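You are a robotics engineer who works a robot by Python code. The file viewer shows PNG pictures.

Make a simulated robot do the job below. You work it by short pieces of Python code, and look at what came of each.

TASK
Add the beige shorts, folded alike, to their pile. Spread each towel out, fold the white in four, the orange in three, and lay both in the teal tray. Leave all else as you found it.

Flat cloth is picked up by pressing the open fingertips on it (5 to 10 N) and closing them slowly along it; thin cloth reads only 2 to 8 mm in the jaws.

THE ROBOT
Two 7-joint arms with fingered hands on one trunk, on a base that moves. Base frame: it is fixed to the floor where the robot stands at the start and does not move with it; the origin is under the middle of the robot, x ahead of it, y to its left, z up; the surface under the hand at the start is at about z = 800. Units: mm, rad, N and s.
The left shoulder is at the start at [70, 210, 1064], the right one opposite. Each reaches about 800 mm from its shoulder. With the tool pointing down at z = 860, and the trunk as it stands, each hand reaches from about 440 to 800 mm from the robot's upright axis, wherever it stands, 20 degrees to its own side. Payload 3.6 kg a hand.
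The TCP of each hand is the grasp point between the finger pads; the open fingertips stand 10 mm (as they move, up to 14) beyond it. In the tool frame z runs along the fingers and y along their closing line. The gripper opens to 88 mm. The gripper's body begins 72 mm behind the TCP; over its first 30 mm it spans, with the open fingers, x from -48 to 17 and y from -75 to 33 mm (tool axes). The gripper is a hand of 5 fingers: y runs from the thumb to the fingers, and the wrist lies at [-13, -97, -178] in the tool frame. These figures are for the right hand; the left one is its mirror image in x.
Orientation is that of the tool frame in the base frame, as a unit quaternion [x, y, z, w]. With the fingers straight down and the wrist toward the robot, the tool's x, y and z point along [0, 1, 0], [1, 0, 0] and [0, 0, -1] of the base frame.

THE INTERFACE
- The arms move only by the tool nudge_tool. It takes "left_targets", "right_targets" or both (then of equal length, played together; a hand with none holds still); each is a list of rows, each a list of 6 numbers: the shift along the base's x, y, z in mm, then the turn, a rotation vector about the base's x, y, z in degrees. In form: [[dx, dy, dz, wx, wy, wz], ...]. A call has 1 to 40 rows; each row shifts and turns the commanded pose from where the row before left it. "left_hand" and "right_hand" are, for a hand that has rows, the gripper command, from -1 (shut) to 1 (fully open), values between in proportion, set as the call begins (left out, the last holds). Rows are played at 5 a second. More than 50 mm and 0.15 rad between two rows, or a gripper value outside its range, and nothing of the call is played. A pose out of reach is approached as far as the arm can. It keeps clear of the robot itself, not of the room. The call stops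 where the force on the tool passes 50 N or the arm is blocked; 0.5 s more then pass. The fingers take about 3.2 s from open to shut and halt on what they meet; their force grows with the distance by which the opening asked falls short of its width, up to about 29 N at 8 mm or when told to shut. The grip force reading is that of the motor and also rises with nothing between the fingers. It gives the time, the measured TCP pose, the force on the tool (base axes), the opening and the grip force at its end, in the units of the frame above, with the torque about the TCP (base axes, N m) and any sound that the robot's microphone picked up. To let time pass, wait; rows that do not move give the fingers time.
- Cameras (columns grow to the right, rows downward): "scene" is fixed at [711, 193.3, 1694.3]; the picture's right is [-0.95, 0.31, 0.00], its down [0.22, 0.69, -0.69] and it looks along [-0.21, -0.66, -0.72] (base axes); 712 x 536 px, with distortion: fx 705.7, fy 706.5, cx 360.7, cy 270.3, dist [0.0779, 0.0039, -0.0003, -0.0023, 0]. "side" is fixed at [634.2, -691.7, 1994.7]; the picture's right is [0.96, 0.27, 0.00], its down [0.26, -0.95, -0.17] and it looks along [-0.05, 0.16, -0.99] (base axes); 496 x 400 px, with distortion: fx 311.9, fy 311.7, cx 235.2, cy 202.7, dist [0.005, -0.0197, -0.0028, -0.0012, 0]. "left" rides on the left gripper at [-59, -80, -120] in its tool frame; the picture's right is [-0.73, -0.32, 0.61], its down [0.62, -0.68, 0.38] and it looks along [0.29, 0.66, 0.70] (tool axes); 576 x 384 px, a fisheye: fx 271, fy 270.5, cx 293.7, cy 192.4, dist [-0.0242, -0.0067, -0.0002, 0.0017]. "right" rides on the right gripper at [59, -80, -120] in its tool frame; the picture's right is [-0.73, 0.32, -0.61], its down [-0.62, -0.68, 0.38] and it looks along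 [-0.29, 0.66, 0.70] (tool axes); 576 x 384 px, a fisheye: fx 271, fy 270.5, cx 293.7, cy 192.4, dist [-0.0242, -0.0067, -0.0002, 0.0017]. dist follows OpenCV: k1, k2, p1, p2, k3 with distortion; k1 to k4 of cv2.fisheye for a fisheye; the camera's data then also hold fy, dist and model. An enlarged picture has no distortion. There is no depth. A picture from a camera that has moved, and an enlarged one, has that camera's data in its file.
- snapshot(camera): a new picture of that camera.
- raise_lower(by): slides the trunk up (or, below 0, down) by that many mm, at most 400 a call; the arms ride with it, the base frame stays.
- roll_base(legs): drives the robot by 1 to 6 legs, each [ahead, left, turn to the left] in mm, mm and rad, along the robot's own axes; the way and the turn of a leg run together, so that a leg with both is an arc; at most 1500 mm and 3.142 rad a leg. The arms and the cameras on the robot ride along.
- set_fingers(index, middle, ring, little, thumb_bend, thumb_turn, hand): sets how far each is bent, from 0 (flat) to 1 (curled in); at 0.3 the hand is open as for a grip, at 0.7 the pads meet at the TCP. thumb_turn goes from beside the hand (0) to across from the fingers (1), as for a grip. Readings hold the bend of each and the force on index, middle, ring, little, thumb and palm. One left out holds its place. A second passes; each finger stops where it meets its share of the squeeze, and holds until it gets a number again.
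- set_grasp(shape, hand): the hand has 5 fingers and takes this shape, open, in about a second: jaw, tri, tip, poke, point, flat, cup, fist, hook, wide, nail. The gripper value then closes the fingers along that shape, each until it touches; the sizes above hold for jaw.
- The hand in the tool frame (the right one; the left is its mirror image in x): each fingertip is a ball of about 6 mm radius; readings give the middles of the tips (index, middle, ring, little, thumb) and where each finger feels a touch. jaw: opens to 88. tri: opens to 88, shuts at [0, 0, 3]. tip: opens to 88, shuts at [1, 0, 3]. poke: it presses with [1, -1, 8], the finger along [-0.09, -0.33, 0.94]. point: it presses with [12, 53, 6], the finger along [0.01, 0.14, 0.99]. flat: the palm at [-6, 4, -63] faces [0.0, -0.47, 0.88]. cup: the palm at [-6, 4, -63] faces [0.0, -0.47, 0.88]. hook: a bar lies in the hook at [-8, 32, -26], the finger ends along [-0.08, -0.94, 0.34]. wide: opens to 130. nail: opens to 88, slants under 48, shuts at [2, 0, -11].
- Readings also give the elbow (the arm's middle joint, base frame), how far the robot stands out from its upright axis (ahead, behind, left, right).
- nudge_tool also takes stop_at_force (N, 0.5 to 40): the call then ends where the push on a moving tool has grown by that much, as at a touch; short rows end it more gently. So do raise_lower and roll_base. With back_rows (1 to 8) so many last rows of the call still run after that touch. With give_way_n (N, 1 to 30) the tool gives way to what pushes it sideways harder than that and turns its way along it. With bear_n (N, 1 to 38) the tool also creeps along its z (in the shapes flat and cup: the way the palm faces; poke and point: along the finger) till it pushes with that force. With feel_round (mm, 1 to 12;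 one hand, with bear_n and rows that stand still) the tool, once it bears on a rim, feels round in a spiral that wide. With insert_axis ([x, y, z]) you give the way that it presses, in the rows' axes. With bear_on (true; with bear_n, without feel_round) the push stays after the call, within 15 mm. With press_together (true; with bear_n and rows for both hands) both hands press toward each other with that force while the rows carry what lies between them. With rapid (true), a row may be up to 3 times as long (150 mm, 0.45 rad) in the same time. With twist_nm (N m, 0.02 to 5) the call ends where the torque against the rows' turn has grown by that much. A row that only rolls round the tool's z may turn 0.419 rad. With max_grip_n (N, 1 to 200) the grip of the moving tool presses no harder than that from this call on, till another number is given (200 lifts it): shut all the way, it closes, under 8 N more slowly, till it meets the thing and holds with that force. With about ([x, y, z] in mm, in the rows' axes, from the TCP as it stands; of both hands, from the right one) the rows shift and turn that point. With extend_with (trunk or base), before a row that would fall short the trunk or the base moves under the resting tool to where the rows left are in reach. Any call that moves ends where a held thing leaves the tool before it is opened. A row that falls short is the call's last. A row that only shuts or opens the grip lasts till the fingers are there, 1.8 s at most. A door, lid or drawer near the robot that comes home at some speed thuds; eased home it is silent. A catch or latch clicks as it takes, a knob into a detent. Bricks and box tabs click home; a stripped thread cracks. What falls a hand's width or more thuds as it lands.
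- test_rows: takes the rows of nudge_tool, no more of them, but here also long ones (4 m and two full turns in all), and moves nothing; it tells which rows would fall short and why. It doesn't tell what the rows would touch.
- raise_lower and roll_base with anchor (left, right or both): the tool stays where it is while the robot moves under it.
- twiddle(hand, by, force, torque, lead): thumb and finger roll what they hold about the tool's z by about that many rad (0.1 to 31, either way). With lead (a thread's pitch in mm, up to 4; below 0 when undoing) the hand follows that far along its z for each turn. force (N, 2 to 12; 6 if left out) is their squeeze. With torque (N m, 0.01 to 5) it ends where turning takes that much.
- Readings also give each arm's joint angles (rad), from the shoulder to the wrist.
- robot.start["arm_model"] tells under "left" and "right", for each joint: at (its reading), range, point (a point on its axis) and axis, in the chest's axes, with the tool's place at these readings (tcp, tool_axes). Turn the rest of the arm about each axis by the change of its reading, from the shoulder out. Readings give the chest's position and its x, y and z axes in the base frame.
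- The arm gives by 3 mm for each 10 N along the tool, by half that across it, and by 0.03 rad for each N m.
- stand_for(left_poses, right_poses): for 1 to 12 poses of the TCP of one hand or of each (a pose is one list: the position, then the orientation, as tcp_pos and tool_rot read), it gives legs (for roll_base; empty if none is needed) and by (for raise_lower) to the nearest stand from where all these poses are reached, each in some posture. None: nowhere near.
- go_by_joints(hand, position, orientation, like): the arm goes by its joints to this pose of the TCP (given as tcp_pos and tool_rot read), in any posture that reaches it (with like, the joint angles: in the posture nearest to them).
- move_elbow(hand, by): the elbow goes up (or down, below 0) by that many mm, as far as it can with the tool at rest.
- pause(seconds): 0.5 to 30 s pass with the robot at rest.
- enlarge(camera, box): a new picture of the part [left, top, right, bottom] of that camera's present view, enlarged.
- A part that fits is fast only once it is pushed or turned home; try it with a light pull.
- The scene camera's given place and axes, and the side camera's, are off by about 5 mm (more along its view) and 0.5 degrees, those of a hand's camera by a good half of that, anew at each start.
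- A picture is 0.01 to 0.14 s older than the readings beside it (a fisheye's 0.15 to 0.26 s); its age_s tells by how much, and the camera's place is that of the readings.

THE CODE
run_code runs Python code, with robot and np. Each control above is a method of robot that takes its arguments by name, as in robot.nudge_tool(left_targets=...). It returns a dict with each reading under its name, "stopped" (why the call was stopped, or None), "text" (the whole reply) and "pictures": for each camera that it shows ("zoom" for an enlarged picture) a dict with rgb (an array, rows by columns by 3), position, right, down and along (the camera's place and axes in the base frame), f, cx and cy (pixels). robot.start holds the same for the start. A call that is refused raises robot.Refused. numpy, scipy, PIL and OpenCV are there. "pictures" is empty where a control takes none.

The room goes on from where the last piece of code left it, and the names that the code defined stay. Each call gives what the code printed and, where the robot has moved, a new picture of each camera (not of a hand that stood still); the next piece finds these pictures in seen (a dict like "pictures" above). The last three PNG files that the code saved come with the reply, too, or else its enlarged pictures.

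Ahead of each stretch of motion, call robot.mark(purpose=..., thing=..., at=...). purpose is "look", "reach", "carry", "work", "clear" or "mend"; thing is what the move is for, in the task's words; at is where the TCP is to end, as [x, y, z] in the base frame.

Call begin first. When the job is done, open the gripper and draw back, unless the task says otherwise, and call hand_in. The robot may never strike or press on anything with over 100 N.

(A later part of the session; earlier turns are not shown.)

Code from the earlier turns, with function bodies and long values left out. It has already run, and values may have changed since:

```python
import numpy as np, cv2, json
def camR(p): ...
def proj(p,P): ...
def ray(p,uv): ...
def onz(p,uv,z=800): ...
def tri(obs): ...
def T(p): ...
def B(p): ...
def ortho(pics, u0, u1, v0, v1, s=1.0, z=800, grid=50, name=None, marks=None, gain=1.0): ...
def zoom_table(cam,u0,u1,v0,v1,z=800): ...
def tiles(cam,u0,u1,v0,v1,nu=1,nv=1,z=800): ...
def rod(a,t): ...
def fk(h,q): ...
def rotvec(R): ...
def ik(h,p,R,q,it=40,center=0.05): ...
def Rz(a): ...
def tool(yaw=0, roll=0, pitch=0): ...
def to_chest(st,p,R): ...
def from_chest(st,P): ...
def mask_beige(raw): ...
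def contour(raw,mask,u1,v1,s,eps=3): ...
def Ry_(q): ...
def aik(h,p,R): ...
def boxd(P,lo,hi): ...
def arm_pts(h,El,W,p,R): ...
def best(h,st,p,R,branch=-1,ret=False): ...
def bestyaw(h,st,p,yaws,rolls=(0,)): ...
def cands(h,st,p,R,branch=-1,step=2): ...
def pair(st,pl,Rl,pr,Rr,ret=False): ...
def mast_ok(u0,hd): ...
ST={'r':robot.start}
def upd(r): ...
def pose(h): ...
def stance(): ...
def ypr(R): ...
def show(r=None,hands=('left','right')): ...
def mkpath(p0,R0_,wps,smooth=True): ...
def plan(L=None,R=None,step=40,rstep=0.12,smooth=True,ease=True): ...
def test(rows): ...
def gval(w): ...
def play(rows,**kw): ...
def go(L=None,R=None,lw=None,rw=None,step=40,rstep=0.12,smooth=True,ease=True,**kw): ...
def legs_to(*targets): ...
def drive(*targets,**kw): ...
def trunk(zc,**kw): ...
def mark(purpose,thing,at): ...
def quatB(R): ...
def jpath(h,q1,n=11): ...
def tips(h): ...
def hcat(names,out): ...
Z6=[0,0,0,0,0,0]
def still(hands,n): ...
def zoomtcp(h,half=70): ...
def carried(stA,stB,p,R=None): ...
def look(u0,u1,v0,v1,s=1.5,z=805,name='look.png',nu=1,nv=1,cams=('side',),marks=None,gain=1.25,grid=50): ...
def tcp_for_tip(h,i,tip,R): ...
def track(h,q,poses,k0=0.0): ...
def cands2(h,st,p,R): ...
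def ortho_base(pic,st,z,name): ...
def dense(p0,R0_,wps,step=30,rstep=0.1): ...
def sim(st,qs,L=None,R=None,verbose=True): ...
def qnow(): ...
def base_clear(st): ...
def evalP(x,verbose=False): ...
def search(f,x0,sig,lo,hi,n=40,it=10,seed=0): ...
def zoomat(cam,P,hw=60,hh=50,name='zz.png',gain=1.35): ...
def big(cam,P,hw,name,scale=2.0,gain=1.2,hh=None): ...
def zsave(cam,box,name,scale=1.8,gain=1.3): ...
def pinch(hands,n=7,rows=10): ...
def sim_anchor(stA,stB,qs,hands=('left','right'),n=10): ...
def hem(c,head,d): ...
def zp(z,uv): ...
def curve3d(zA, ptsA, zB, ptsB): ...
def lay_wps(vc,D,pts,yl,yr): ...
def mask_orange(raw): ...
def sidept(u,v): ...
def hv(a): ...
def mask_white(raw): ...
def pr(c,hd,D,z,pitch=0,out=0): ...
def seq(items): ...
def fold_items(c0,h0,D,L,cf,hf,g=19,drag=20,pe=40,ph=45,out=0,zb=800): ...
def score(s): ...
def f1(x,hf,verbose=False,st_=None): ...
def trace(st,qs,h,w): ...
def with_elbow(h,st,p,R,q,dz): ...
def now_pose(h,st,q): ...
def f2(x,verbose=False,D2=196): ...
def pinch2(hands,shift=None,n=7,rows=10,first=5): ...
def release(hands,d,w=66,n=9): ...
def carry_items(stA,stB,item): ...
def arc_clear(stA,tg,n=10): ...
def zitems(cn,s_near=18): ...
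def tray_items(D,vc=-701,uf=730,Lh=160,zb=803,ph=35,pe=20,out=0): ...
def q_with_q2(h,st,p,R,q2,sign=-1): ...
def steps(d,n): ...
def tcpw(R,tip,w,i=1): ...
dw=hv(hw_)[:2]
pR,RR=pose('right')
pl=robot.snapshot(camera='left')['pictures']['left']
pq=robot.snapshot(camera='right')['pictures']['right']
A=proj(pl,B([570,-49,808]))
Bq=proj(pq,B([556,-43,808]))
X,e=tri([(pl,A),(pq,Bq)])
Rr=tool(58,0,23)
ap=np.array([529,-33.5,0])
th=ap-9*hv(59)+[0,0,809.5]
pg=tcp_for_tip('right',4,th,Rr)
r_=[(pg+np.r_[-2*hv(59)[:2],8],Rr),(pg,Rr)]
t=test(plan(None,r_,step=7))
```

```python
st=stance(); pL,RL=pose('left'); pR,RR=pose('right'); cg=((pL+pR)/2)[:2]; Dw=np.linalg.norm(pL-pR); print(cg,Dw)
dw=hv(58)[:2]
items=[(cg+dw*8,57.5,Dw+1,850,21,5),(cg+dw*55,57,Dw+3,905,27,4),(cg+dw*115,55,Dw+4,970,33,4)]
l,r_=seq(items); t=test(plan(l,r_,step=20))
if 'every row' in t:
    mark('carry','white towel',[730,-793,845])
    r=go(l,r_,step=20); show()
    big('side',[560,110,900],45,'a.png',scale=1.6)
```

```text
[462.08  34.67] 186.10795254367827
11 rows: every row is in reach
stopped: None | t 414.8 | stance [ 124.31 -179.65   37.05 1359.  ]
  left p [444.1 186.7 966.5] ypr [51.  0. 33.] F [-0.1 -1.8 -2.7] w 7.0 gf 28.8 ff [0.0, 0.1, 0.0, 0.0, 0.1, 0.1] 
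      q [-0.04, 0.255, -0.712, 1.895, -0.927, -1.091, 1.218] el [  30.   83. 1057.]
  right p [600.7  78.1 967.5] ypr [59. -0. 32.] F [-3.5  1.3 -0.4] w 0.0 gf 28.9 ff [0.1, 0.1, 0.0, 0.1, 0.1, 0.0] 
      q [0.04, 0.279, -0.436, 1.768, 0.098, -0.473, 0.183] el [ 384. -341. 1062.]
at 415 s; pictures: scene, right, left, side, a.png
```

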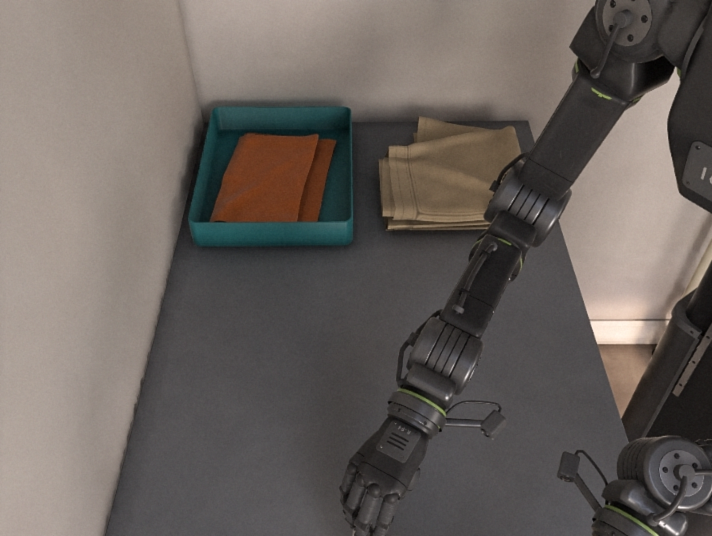

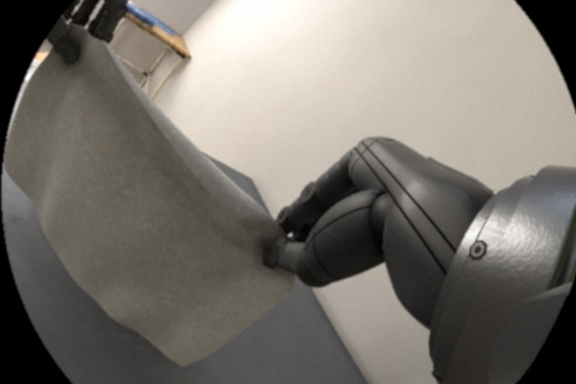

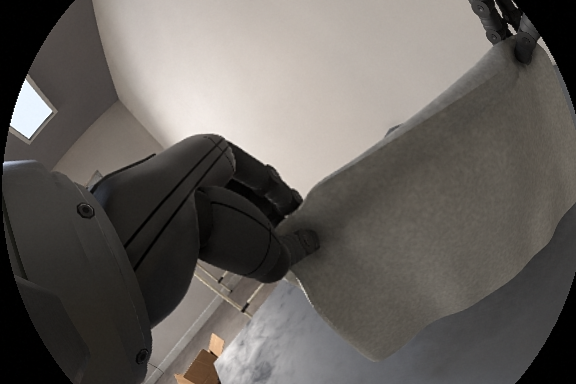

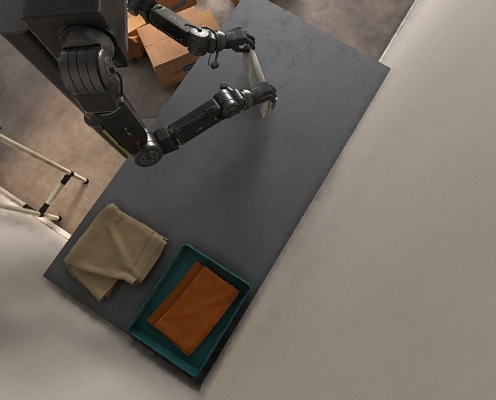

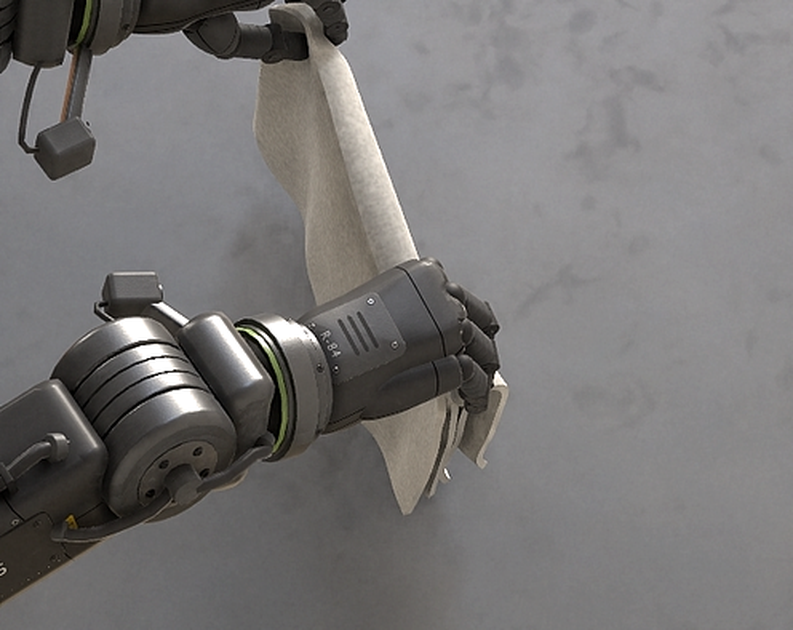

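```python
st=stance(); q0=qnow(); Dw=190
T_=(212,-500,-12,st[3]); ht=-5; dt=hv(ht)[:2]; cT=np.array([736,-691.])
top=(cT+dt*140,ht,Dw,1025,33,4); pre=carry_items(T_,st,top); print(pre)
l,r_=seq([pre]); s=sim(st,q0,l,r_); q1={h:s[h]['q'] for h in ('left','right')}; print(np.round(carried(st,T_,s['right']['el'])))
lay=[(cT+dt*138,ht,Dw,975,33,4),(cT+dt*112,ht,Dw,940,32,4),(cT+dt*66,ht,Dw,900,31,4),(cT+dt*24,ht,Dw,864,30,4),(cT,ht,Dw,845,30,4)]
l2,r2=seq(lay); s=sim(T_,q1,l2,r2)
print(arc_clear(st,T_)[0])
for x in arc_clear(st,T_)[1]: print(np.round(x),np.round(carried(st,tuple(x)+(st[3],),r_[0][0])),np.round(carried(st,tuple(x)+(st[3],),l[0][0])))
t=test(plan(l,r_,step=28))
```

```text
(array([712.61, 188.3 ]), np.float64(44.05245237298723), 190, 1025, 33, 4)
   left {'err': 0.0, 'mg': 0.34, 'j': 6, 'q2min': 0.02, 'q4min': 1.22, 'q6': 1.07, 'dq': 0.13, 'chest': 106, 'vmin': 69, 'vmax': 152, 'zmin': 1057, 'el': [210.0, 135.0, 1116.0], 'q': [0.59, 0.02, -0.68, 1.22, -0.58, -0.81, 1.04]}
   right {'err': 0.0, 'mg': 0.64, 'j': 2, 'q2min': 0.24, 'q4min': 1.24, 'q6': 0.5, 'dq': 0.09, 'chest': 137, 'vmin': -330, 'vmax': -21, 'zmin': 1065, 'el': [484.0, -248.0, 1116.0], 'q': [0.54, 0.24, -0.39, 1.24, 0.22, -0.47, 0.19]}
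   gap 40
[ 396. -816. 1116.]
   left {'err': 0.0, 'mg': 0.39, 'j': 2, 'q2min': -0.01, 'q4min': 1.05, 'q6': 0.8, 'dq': 0.03, 'chest': 103, 'vmin': -568, 'vmax': -346, 'zmin': 951, 'el': [409.0, -346.0, 1066.0], 'q': [0.24, 0.0, -0.78, 1.09, -1.13, -0.72, 1.58]}
   right {'err': 0.0, 'mg': 0.61, 'j': 2, 'q2min': 0.21, 'q4min': 1.08, 'q6': 0.45, 'dq': 0.02, 'chest': 133, 'vmin': -815, 'vmax': -788, 'zmin': 951, 'el': [285.0, -788.0, 1064.0], 'q': [0.12, 0.22, -0.31, 1.21, 0.08, -0.1, 0.18]}
   gap 40
[76, 69, 63, 61, 61, 64, 70, 78, 77, 66, 57]
[ 124. -180.   37.] [ 779.  120. 1025.] [ 647.  257. 1025.]
[ 145. -207.   32.] [ 823.   36. 1025.] [ 703.  183. 1025.]
[ 163. -236.   27.] [ 859.  -52. 1025.] [ 752.  105. 1025.]
[ 179. -266.   22.] [ 888. -142. 1025.] [ 795.   23. 1025.]
[ 193. -298.   17.] [ 910. -235. 1025.] [ 831.  -62. 1025.]
[ 203. -330.   13.] [ 923. -329. 1025.] [ 859. -150. 1025.]
[ 211. -364.    8.] [ 928. -424. 1025.] [ 880. -240. 1025.]
[ 215. -398.    3.] [ 925. -519. 1025.] [ 893. -332. 1025.]
[ 217. -432.   -2.] [ 914. -614. 1025.] [ 898. -424. 1025.]
[ 216. -466.   -7.] [ 894. -707. 1025.] [ 895. -517. 1025.]
[ 212. -500.  -12.] [ 867. -798. 1025.] [ 884. -609. 1025.]
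9 rows: every row is in reach
at 417 s; pictures: scene, side
```

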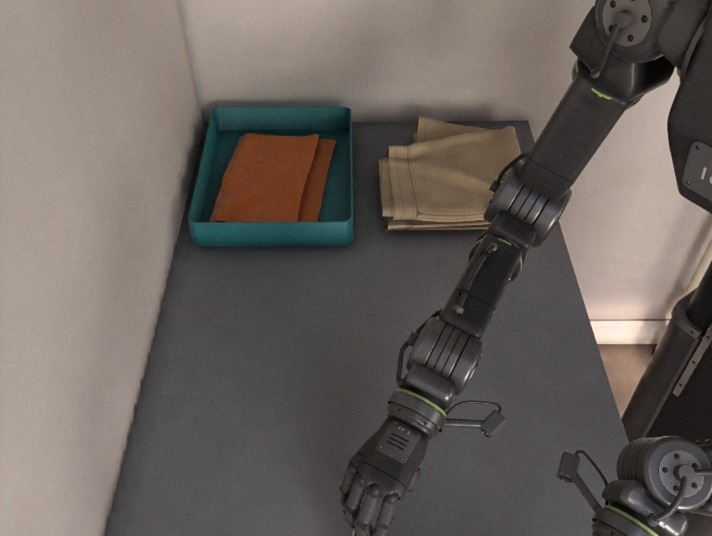

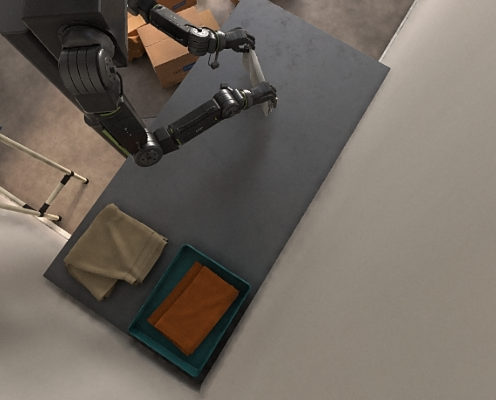

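```python
near=(cT+dt*50,ht,Dw,1025,33,4); pre=carry_items(T_,st,near)
l,r_=seq([pre]); s=sim(st,q0,l,r_); q1={h:s[h]['q'] for h in ('left','right')}; print(np.round(carried(st,T_,s['right']['el'])))
l2,r2=seq([top]+lay); s=sim(T_,q1,l2,r2)
umax=max(carried(st,tuple(x)+(st[3],),r_[0][0])[0] for x in arc_clear(st,T_)[1]); print(umax)
t=test(plan(l,r_,step=28))
if 'every row' in t and umax<860:
    mark('carry','white towel',[728,-786,845])
    r=go(l,r_,step=28); show()
    e2=carried(stance(),T_,T(r['right_elbow'])); print(e2)
    if e2[1]>-815:
        r=drive(T_[:3]); show()
        big('scene',[800,-700,930],130,'b.png',scale=1.3,gain=1.3)
```

```text
left {'err': 0.0, 'mg': 0.33, 'j': 6, 'q2min': 0.08, 'q4min': 1.61, 'q6': 1.08, 'dq': 0.05, 'chest': 117, 'vmin': 61, 'vmax': 111, 'zmin': 1056, 'el': [149.0, 111.0, 1078.0], 'q': [0.35, 0.08, -0.73, 1.61, -0.65, -0.99, 0.99]}
   right {'err': 0.0, 'mg': 0.69, 'j': 2, 'q2min': 0.28, 'q4min': 1.68, 'q6': 0.6, 'dq': 0.03, 'chest': 146, 'vmin': -338, 'vmax': -81, 'zmin': 1064, 'el': [433.0, -317.0, 1080.0], 'q': [0.23, 0.32, -0.3, 1.68, 0.15, -0.6, 0.24]}
   gap 40
[ 311. -823. 1080.]
   left {'err': 0.0, 'mg': 0.38, 'j': 2, 'q2min': -0.02, 'q4min': 1.05, 'q6': 0.97, 'dq': 0.06, 'chest': 103, 'vmin': -568, 'vmax': -331, 'zmin': 951, 'el': [408.0, -346.0, 1065.0], 'q': [0.23, -0.0, -0.77, 1.09, -1.14, -0.72, 1.58]}
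   right {'err': 0.0, 'mg': 0.61, 'j': 2, 'q2min': 0.21, 'q4min': 1.08, 'q6': 0.59, 'dq': 0.06, 'chest': 133, 'vmin': -823, 'vmax': -788, 'zmin': 951, 'el': [285.0, -788.0, 1064.0], 'q': [0.12, 0.22, -0.31, 1.21, 0.08, -0.1, 0.18]}
   gap 40
840.6614679943834
6 rows: every row is in reach
stopped: None | t 419.5 | stance [ 124.31 -179.65   37.05 1359.6 ]
  left p [ 582.5  193.8 1024.7] ypr [40. -0. 33.] F [-0.3 -2.  -2.2] w 7.0 gf 28.8 ff [0.1, 0.0, 0.0, 0.0, 0.0, 0.0] 
      q [0.365, 0.131, -0.775, 1.641, -0.632, -1.023, 1.04] el [ 148.  124. 1081.]
  right p [ 715.3   57.4 1024.8] ypr [48.  0. 33.] F [-3.1  2.4  0. ] w 0.0 gf 28.9 ff [0.0, 0.0, 0.1, 0.0, 0.1, 0.1] 
      q [0.213, 0.304, -0.293, 1.705, 0.133, -0.599, 0.234] el [ 432. -318. 1077.]
[ 308.79 -823.4  1076.4 ]
at 419 s; pictures: scene, right, left, side
```

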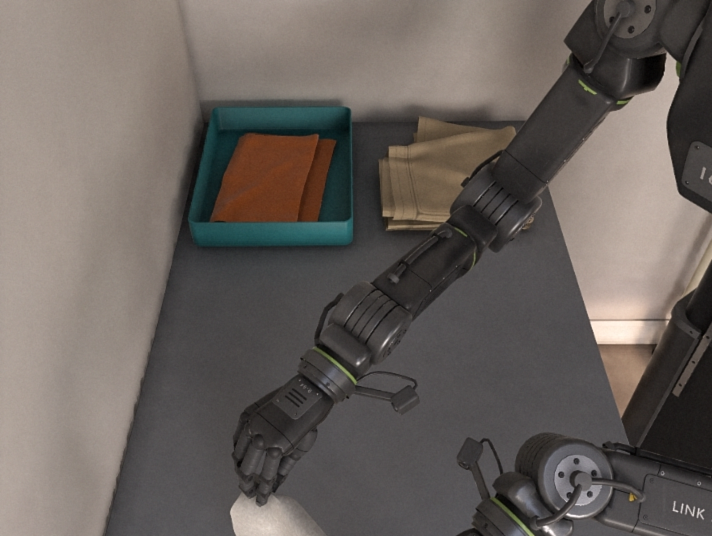

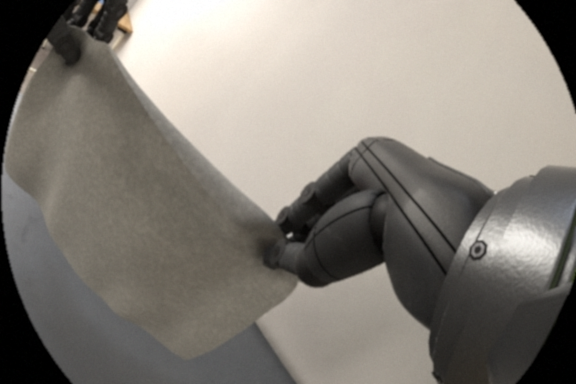

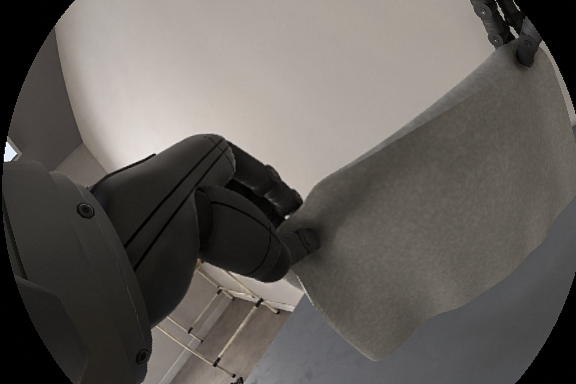

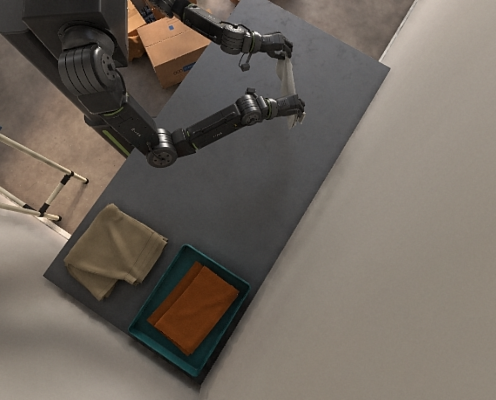

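```python
T_=(208,-485,-11.5,st[3]); print(arc_clear(stance(),T_)[0])
r=drive(T_[:3]); show()
big('scene',[800,-690,930],130,'b.png',scale=1.3,gain=1.3)
big('side',[800,-690,930],60,'a.png',scale=1.4,gain=1.3)
st=stance(); l2,r2=seq([top]+lay); s=sim(st,qnow(),l2,r2)
```

```text
[76, 69, 65, 63, 64, 67, 73, 81, 83, 71, 62]
stopped: None | t 423.3 | stance [ 208.41 -487.48  -13.02 1359.6 ]
  left p [ 785.6 -596.5 1024.7] ypr [-10.  -0.  33.] F [-0.6 -2.1 -2.3] w 5.5 gf 28.5 ff [0.1, 0.0, 0.0, 0.1, 0.0, 0.0] 
      q [0.363, 0.133, -0.775, 1.642, -0.632, -1.025, 1.04] el [ 453. -308. 1080.]
  right p [ 766.8 -784.8 1024.3] ypr [-2.  0. 33.] F [-0.6  4.4  0.7] w 0.0 gf 29.2 ff [0.1, 0.1, 0.1, 0.0, 0.0, 0.0] 
      q [0.213, 0.302, -0.293, 1.705, 0.131, -0.597, 0.234] el [ 297. -809. 1077.]
   left {'err': 0.0, 'mg': 0.39, 'j': 2, 'q2min': -0.01, 'q4min': 1.0, 'q6': 1.0, 'dq': 0.07, 'chest': 102, 'vmin': -568, 'vmax': -311, 'zmin': 951, 'el': [419.0, -340.0, 1070.0], 'q': [0.28, 0.0, -0.83, 1.05, -1.1, -0.76, 1.63]}
   right {'err': 0.0, 'mg': 0.62, 'j': 2, 'q2min': 0.22, 'q4min': 1.01, 'q6': 0.58, 'dq': 0.08, 'chest': 133, 'vmin': -811, 'vmax': -785, 'zmin': 951, 'el': [287.0, -785.0, 1068.0], 'q': [0.16, 0.24, -0.35, 1.17, 0.16, -0.08, 0.14]}
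   gap 40
at 424 s; pictures: scene, right, left, side, b.png, a.png
```

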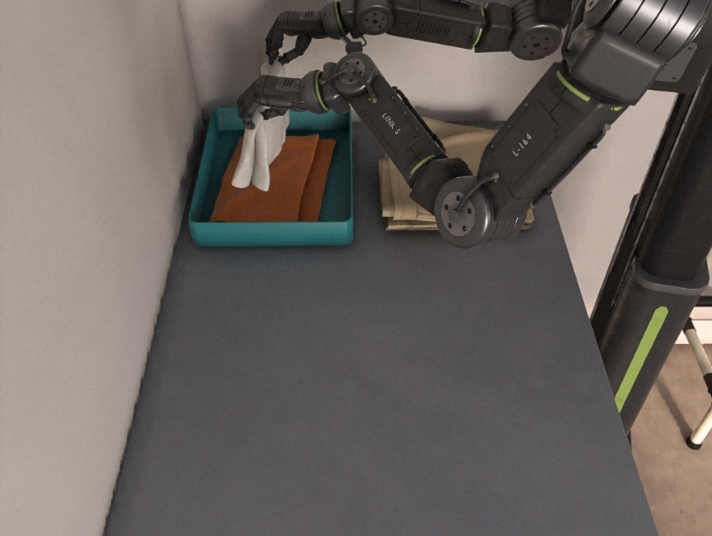

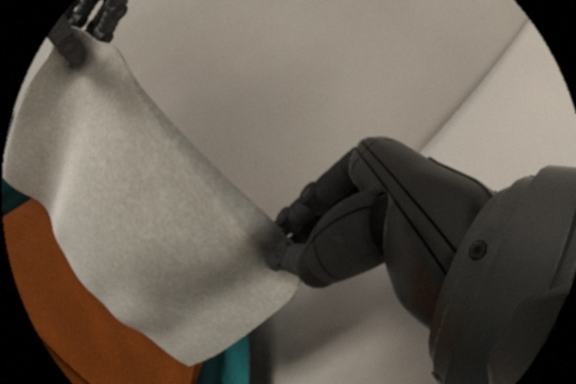

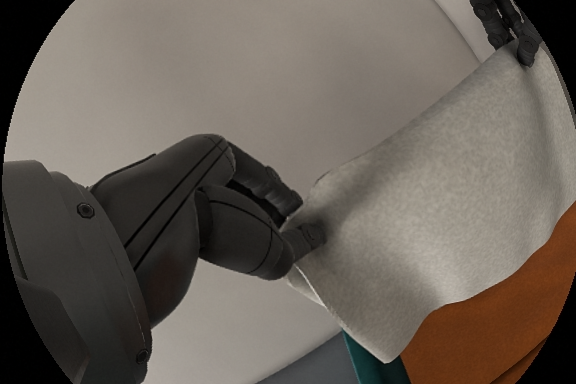

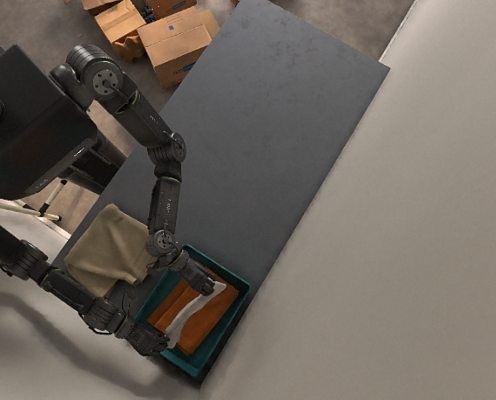

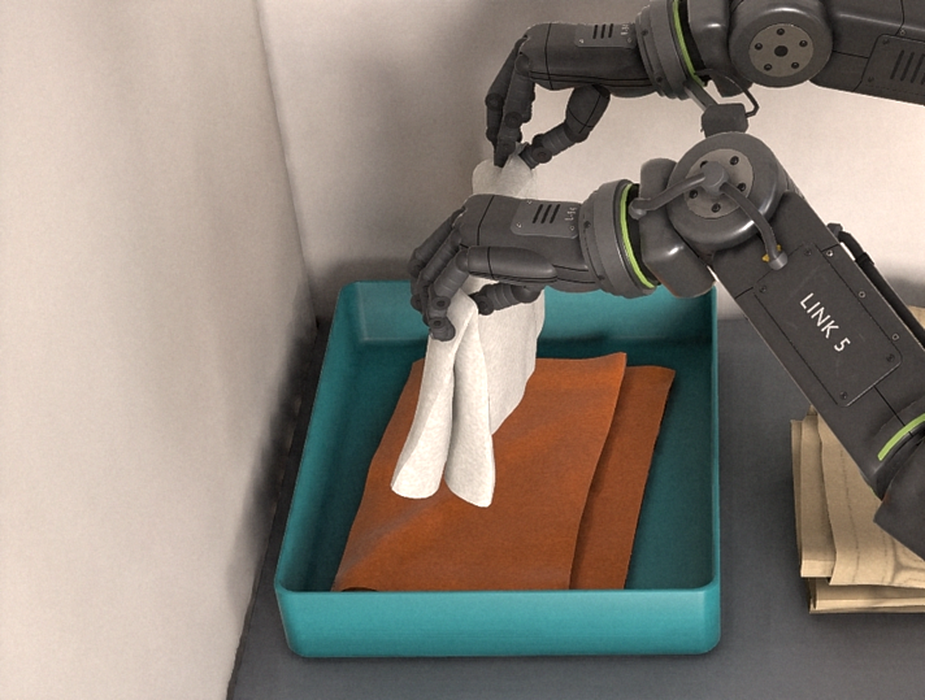

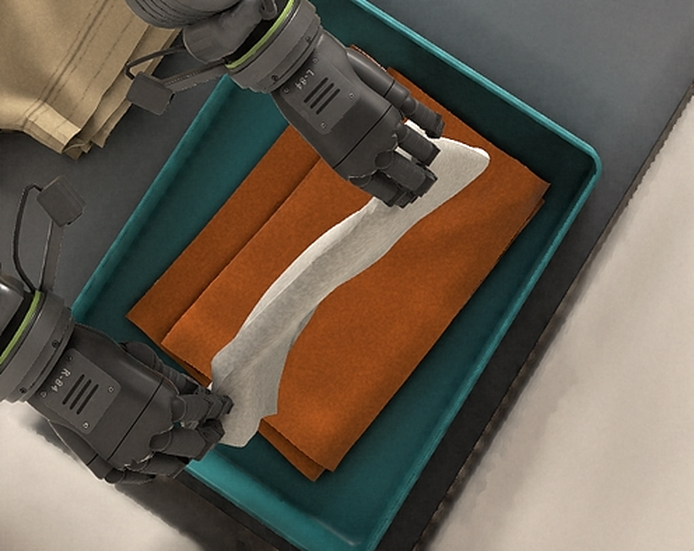

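```python
z=big('scene',[800,-690,930],130,'b.png',scale=1.3,gain=1.3)
pl=robot.snapshot(camera='left')['pictures']['left']; pq=robot.snapshot(camera='right')['pictures']['right']
X,e=tri([(z,np.array([488,505])/1.3),(pl,np.array([389,363.]))]); print('near half, left corner',T(X),e)
zs=big('side',[800,-690,930],60,'a.png',scale=1.4,gain=1.3)
X,e=tri([(z,np.array([393,490])/1.3),(zs,np.array([488,155])/1.4)]); print('far half, left corner',T(X),e)
for zz in (880,890,900,910): print(zz,np.round(T(onz(pq,np.array([194,366.]),zz))),np.round(T(onz(pq,np.array([130,325.]),zz))),np.round(T(onz(pl,np.array([500,285.]),zz))))
print(ST['r']['left_fingertips'],ST['r']['right_fingertips'])
big('scene',[770,-785,1015],30,'c.png',scale=1.0,gain=1.5); zsave('right',[230,195,330,305],'d.png',1.0,1.6); hcat(['c.png','d.png'],'cd.png')
```

```text
near half, left corner [ 777.09 -571.58  891.58] [0.43426157056137166, 0.43426157056130577]
far half, left corner [ 836.57 -568.02  906.97] [0.7094257801139118, 0.7094257801138136]
880 [ 756. -807.  880.] [ 762. -744.  880.] [ 770. -682.  880.]
890 [ 750. -803.  890.] [ 755. -742.  890.] [ 764. -680.  890.]
900 [ 744. -799.  900.] [ 749. -741.  900.] [ 758. -677.  900.]
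910 [ 738. -794.  910.] [ 743. -740.  910.] [ 752. -675.  910.]
[[-5.0, 14.8, 3.8], [9.2, 9.8, 3.8], [22.0, 1.2, -1.8], [35.7, 6.0, -9.9], [-9.2, -2.6, 0.0]] [[5.6, 3.1, 3.3], [-8.5, 3.3, 6.5], [-22.9, 0.0, 0.2], [-35.5, -0.1, -9.1], [-0.8, -10.3, 2.7]]
at 424 s; pictures: b.png, a.png, cd.png
```

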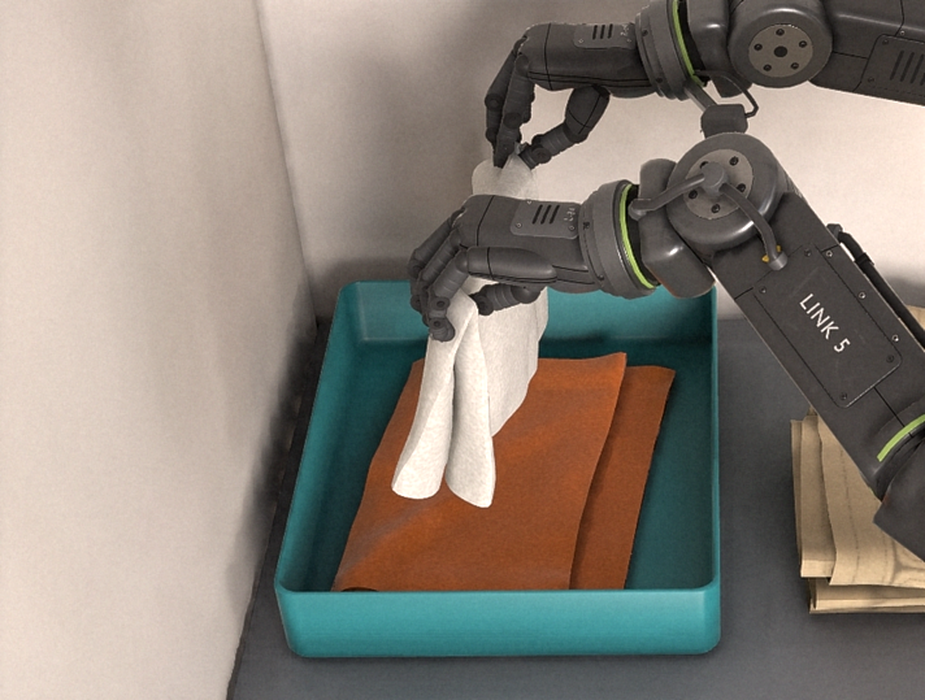

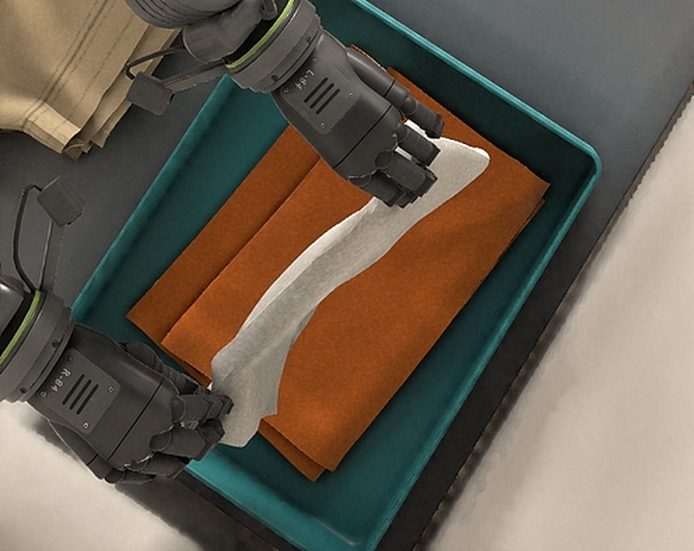

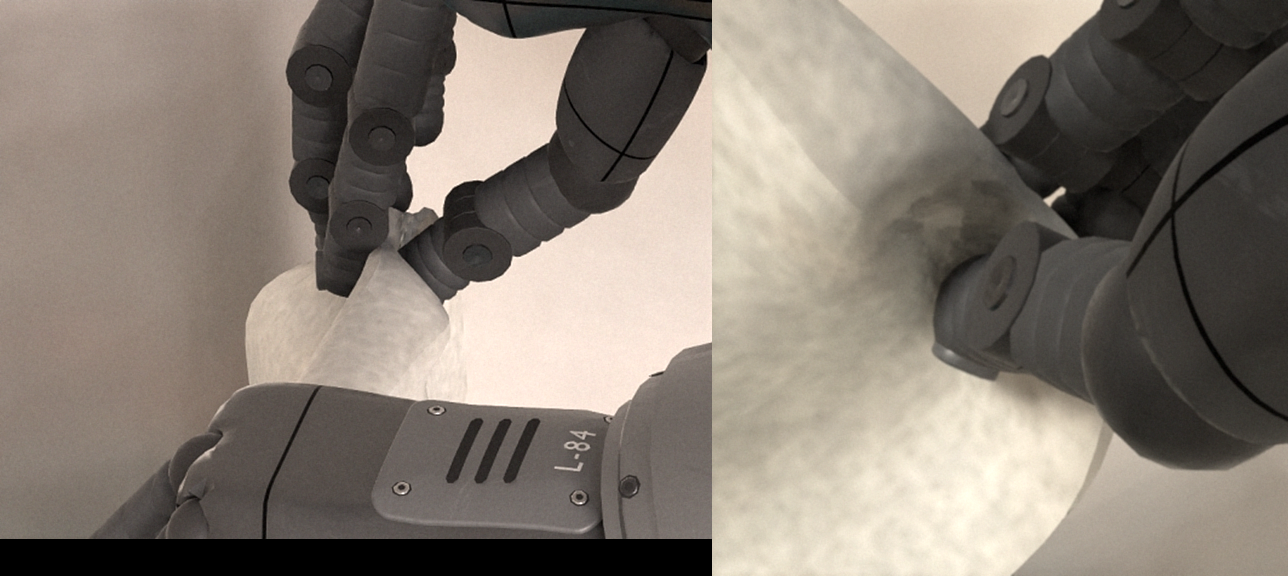

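```python
Dw=188; ht=-5.5; dt=hv(ht)[:2]; cE=np.array([852,-703.])
lay=[(cE+dt*s_,ht,Dw,z_,p_,4) for s_,z_,p_ in [(-25,1005,32),(-2,978,31),(9,957,30),(-14,947,30),(-44,938,30),(-82,915,30),(-110,882,29),(-124,856,28),(-129,844,28)]]
l,r_=seq(lay); s=sim(stance(),qnow(),l,r_); t=test(plan(l,r_,step=20))
if 'every row' in t:
    mark('carry','white towel',r_[-1][0])
    r=go(l,r_,step=20); show()
    raws=look(610,940,-900,-500,1.8,z=830,cams=('side',),name='a.png',gain=1.3)
    big('scene',[770,-700,830],105,'b.png',scale=1.4,gain=1.2)
    zoomtcp('left',130); zoomtcp('right',130); hcat(['left_z.png','right_z.png'],'zz.png')
```

```text
left {'err': 0.0, 'mg': 0.39, 'j': 2, 'q2min': -0.02, 'q4min': 0.99, 'q6': 1.01, 'dq': 0.04, 'chest': 102, 'vmin': -569, 'vmax': -309, 'zmin': 956, 'el': [412.0, -336.0, 1067.0], 'q': [0.25, 0.01, -0.82, 1.11, -1.04, -0.77, 1.55]}
   right {'err': 0.0, 'mg': 0.62, 'j': 2, 'q2min': 0.22, 'q4min': 1.03, 'q6': 0.59, 'dq': 0.04, 'chest': 134, 'vmin': -811, 'vmax': -786, 'zmin': 956, 'el': [274.0, -786.0, 1066.0], 'q': [0.12, 0.25, -0.34, 1.23, 0.09, -0.15, 0.21]}
   gap 38
17 rows: every row is in reach
stopped: None | t 427.7 | stance [ 208.44 -487.58  -13.02 1359.7 ]
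  left p [ 732.  -596.9  844.7] ypr [-10.  -0.  28.] F [-1.  -0.9  0.4] w 3.8 gf 28.8 ff [0.0, 0.0, 0.0, 0.1, 0.0, 0.1] 
      q [0.246, 0.028, -0.838, 1.129, -1.037, -0.778, 1.553] el [ 411. -332. 1067.]
  right p [ 714.7 -783.6  845. ] ypr [-1.  0. 28.] F [-0.1  3.   3.6] w 0.0 gf 29.3 ff [0.0, 0.0, 0.0, 0.0, 0.0, 0.1] 
      q [0.106, 0.241, -0.325, 1.253, 0.119, -0.15, 0.164] el [ 272. -784. 1064.]
at 428 s; pictures: scene, right, left, side, a.png, b.png, zz.png
```

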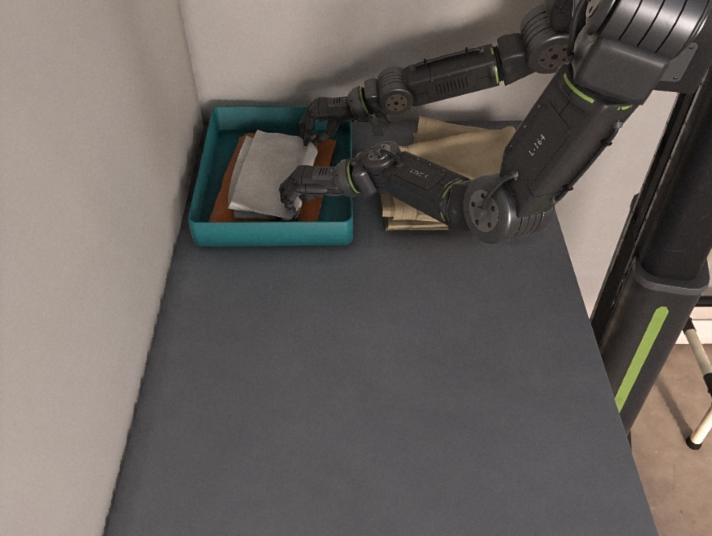

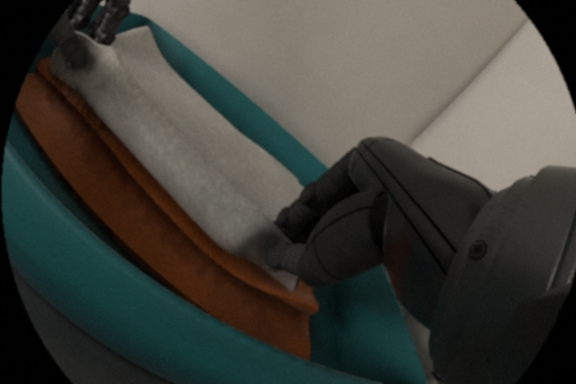

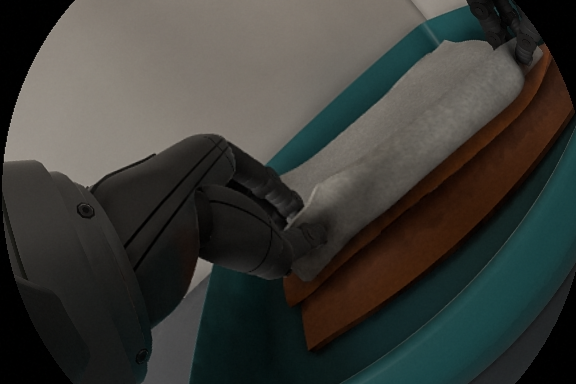

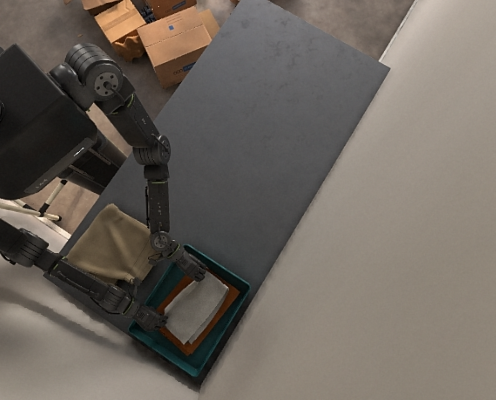

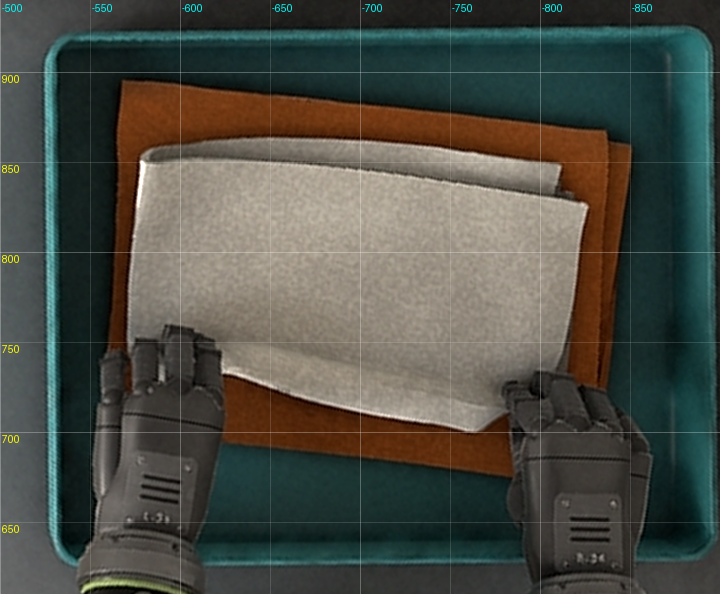

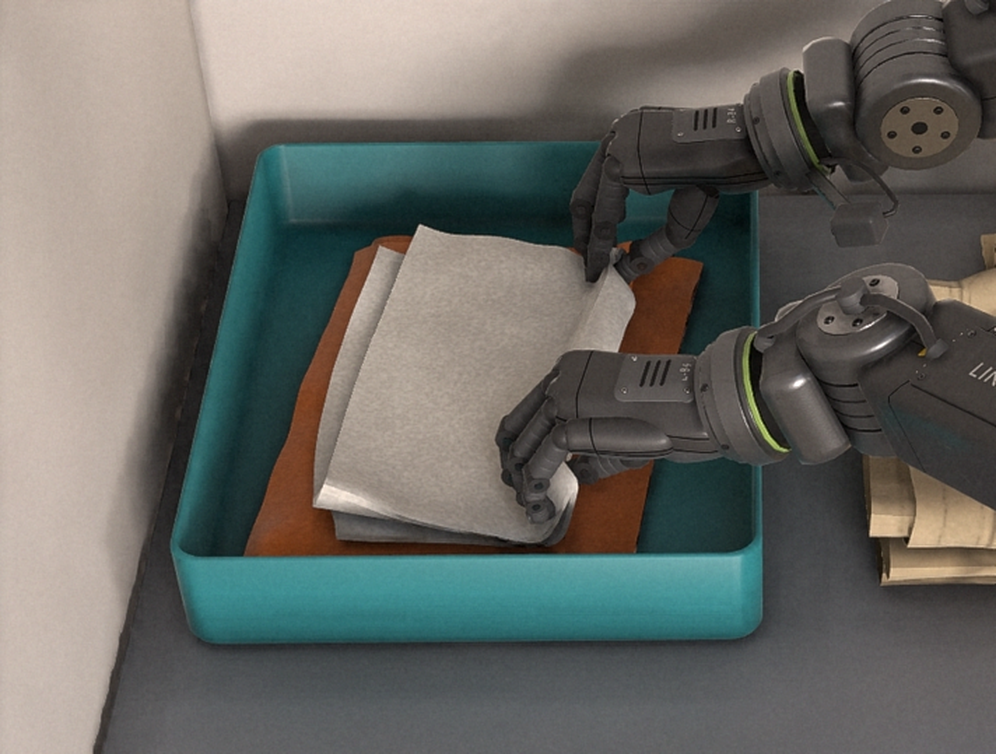

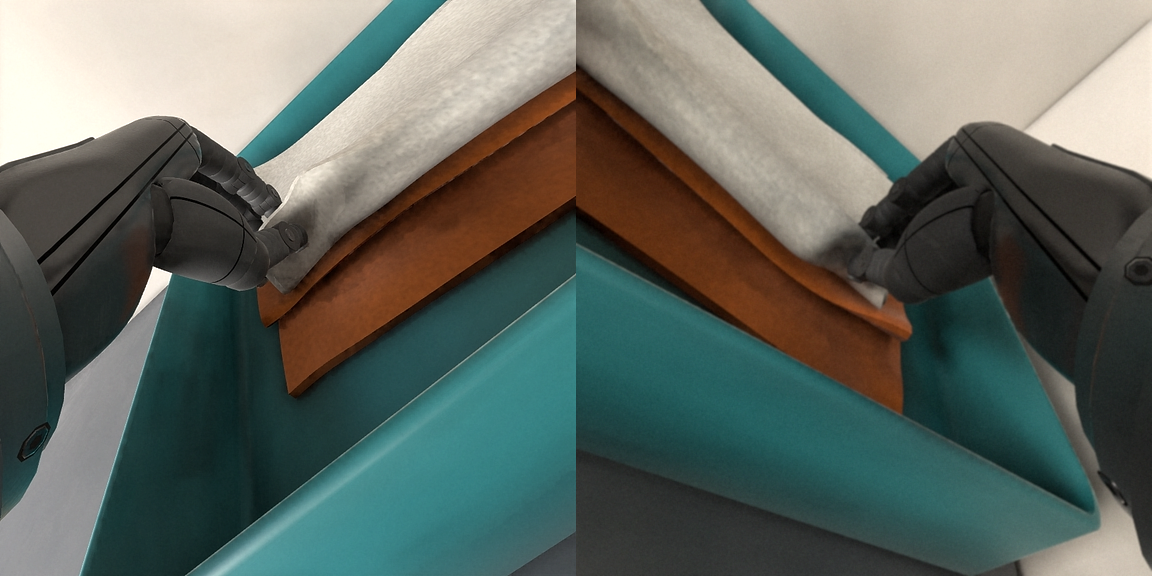

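```python
mark('clear','white towel',pose('right')[0]+[-6,0,18])
r=release(('left','right'),-6*hv(ht)+[0,0,18],58,9); show()
raws=look(610,940,-900,-500,1.8,z=830,cams=('side',),name='a.png',gain=1.3)
big('scene',[770,-700,830],105,'b.png',scale=1.4,gain=1.2)
zoomtcp('left',130); zoomtcp('right',130); hcat(['left_z.png','right_z.png'],'zz.png')
```

```text
stopped: None | t 430.1 | stance [ 208.44 -487.58  -13.02 1359.7 ]
  left p [ 726.1 -595.8  861.8] ypr [-9. -0. 28.] F [-0.2  0.7 -2. ] w 56.5 gf 0.0 ff [0.0, 0.1, 0.0, 0.0, 0.1, 0.0] 
      q [0.213, 0.049, -0.827, 1.243, -0.983, -0.815, 1.459] el [ 404. -324. 1064.]
  right p [ 708.2 -783.2  862.1] ypr [-1.  0. 28.] F [-0.4  2.4  0.5] w 57.0 gf 0.0 ff [0.1, 0.0, 0.0, 0.0, 0.0, 0.1] 
      q [0.066, 0.258, -0.307, 1.365, 0.117, -0.223, 0.168] el [ 258. -787. 1063.]
at 430 s; pictures: scene, right, left, side, a.png, b.png, zz.png
```

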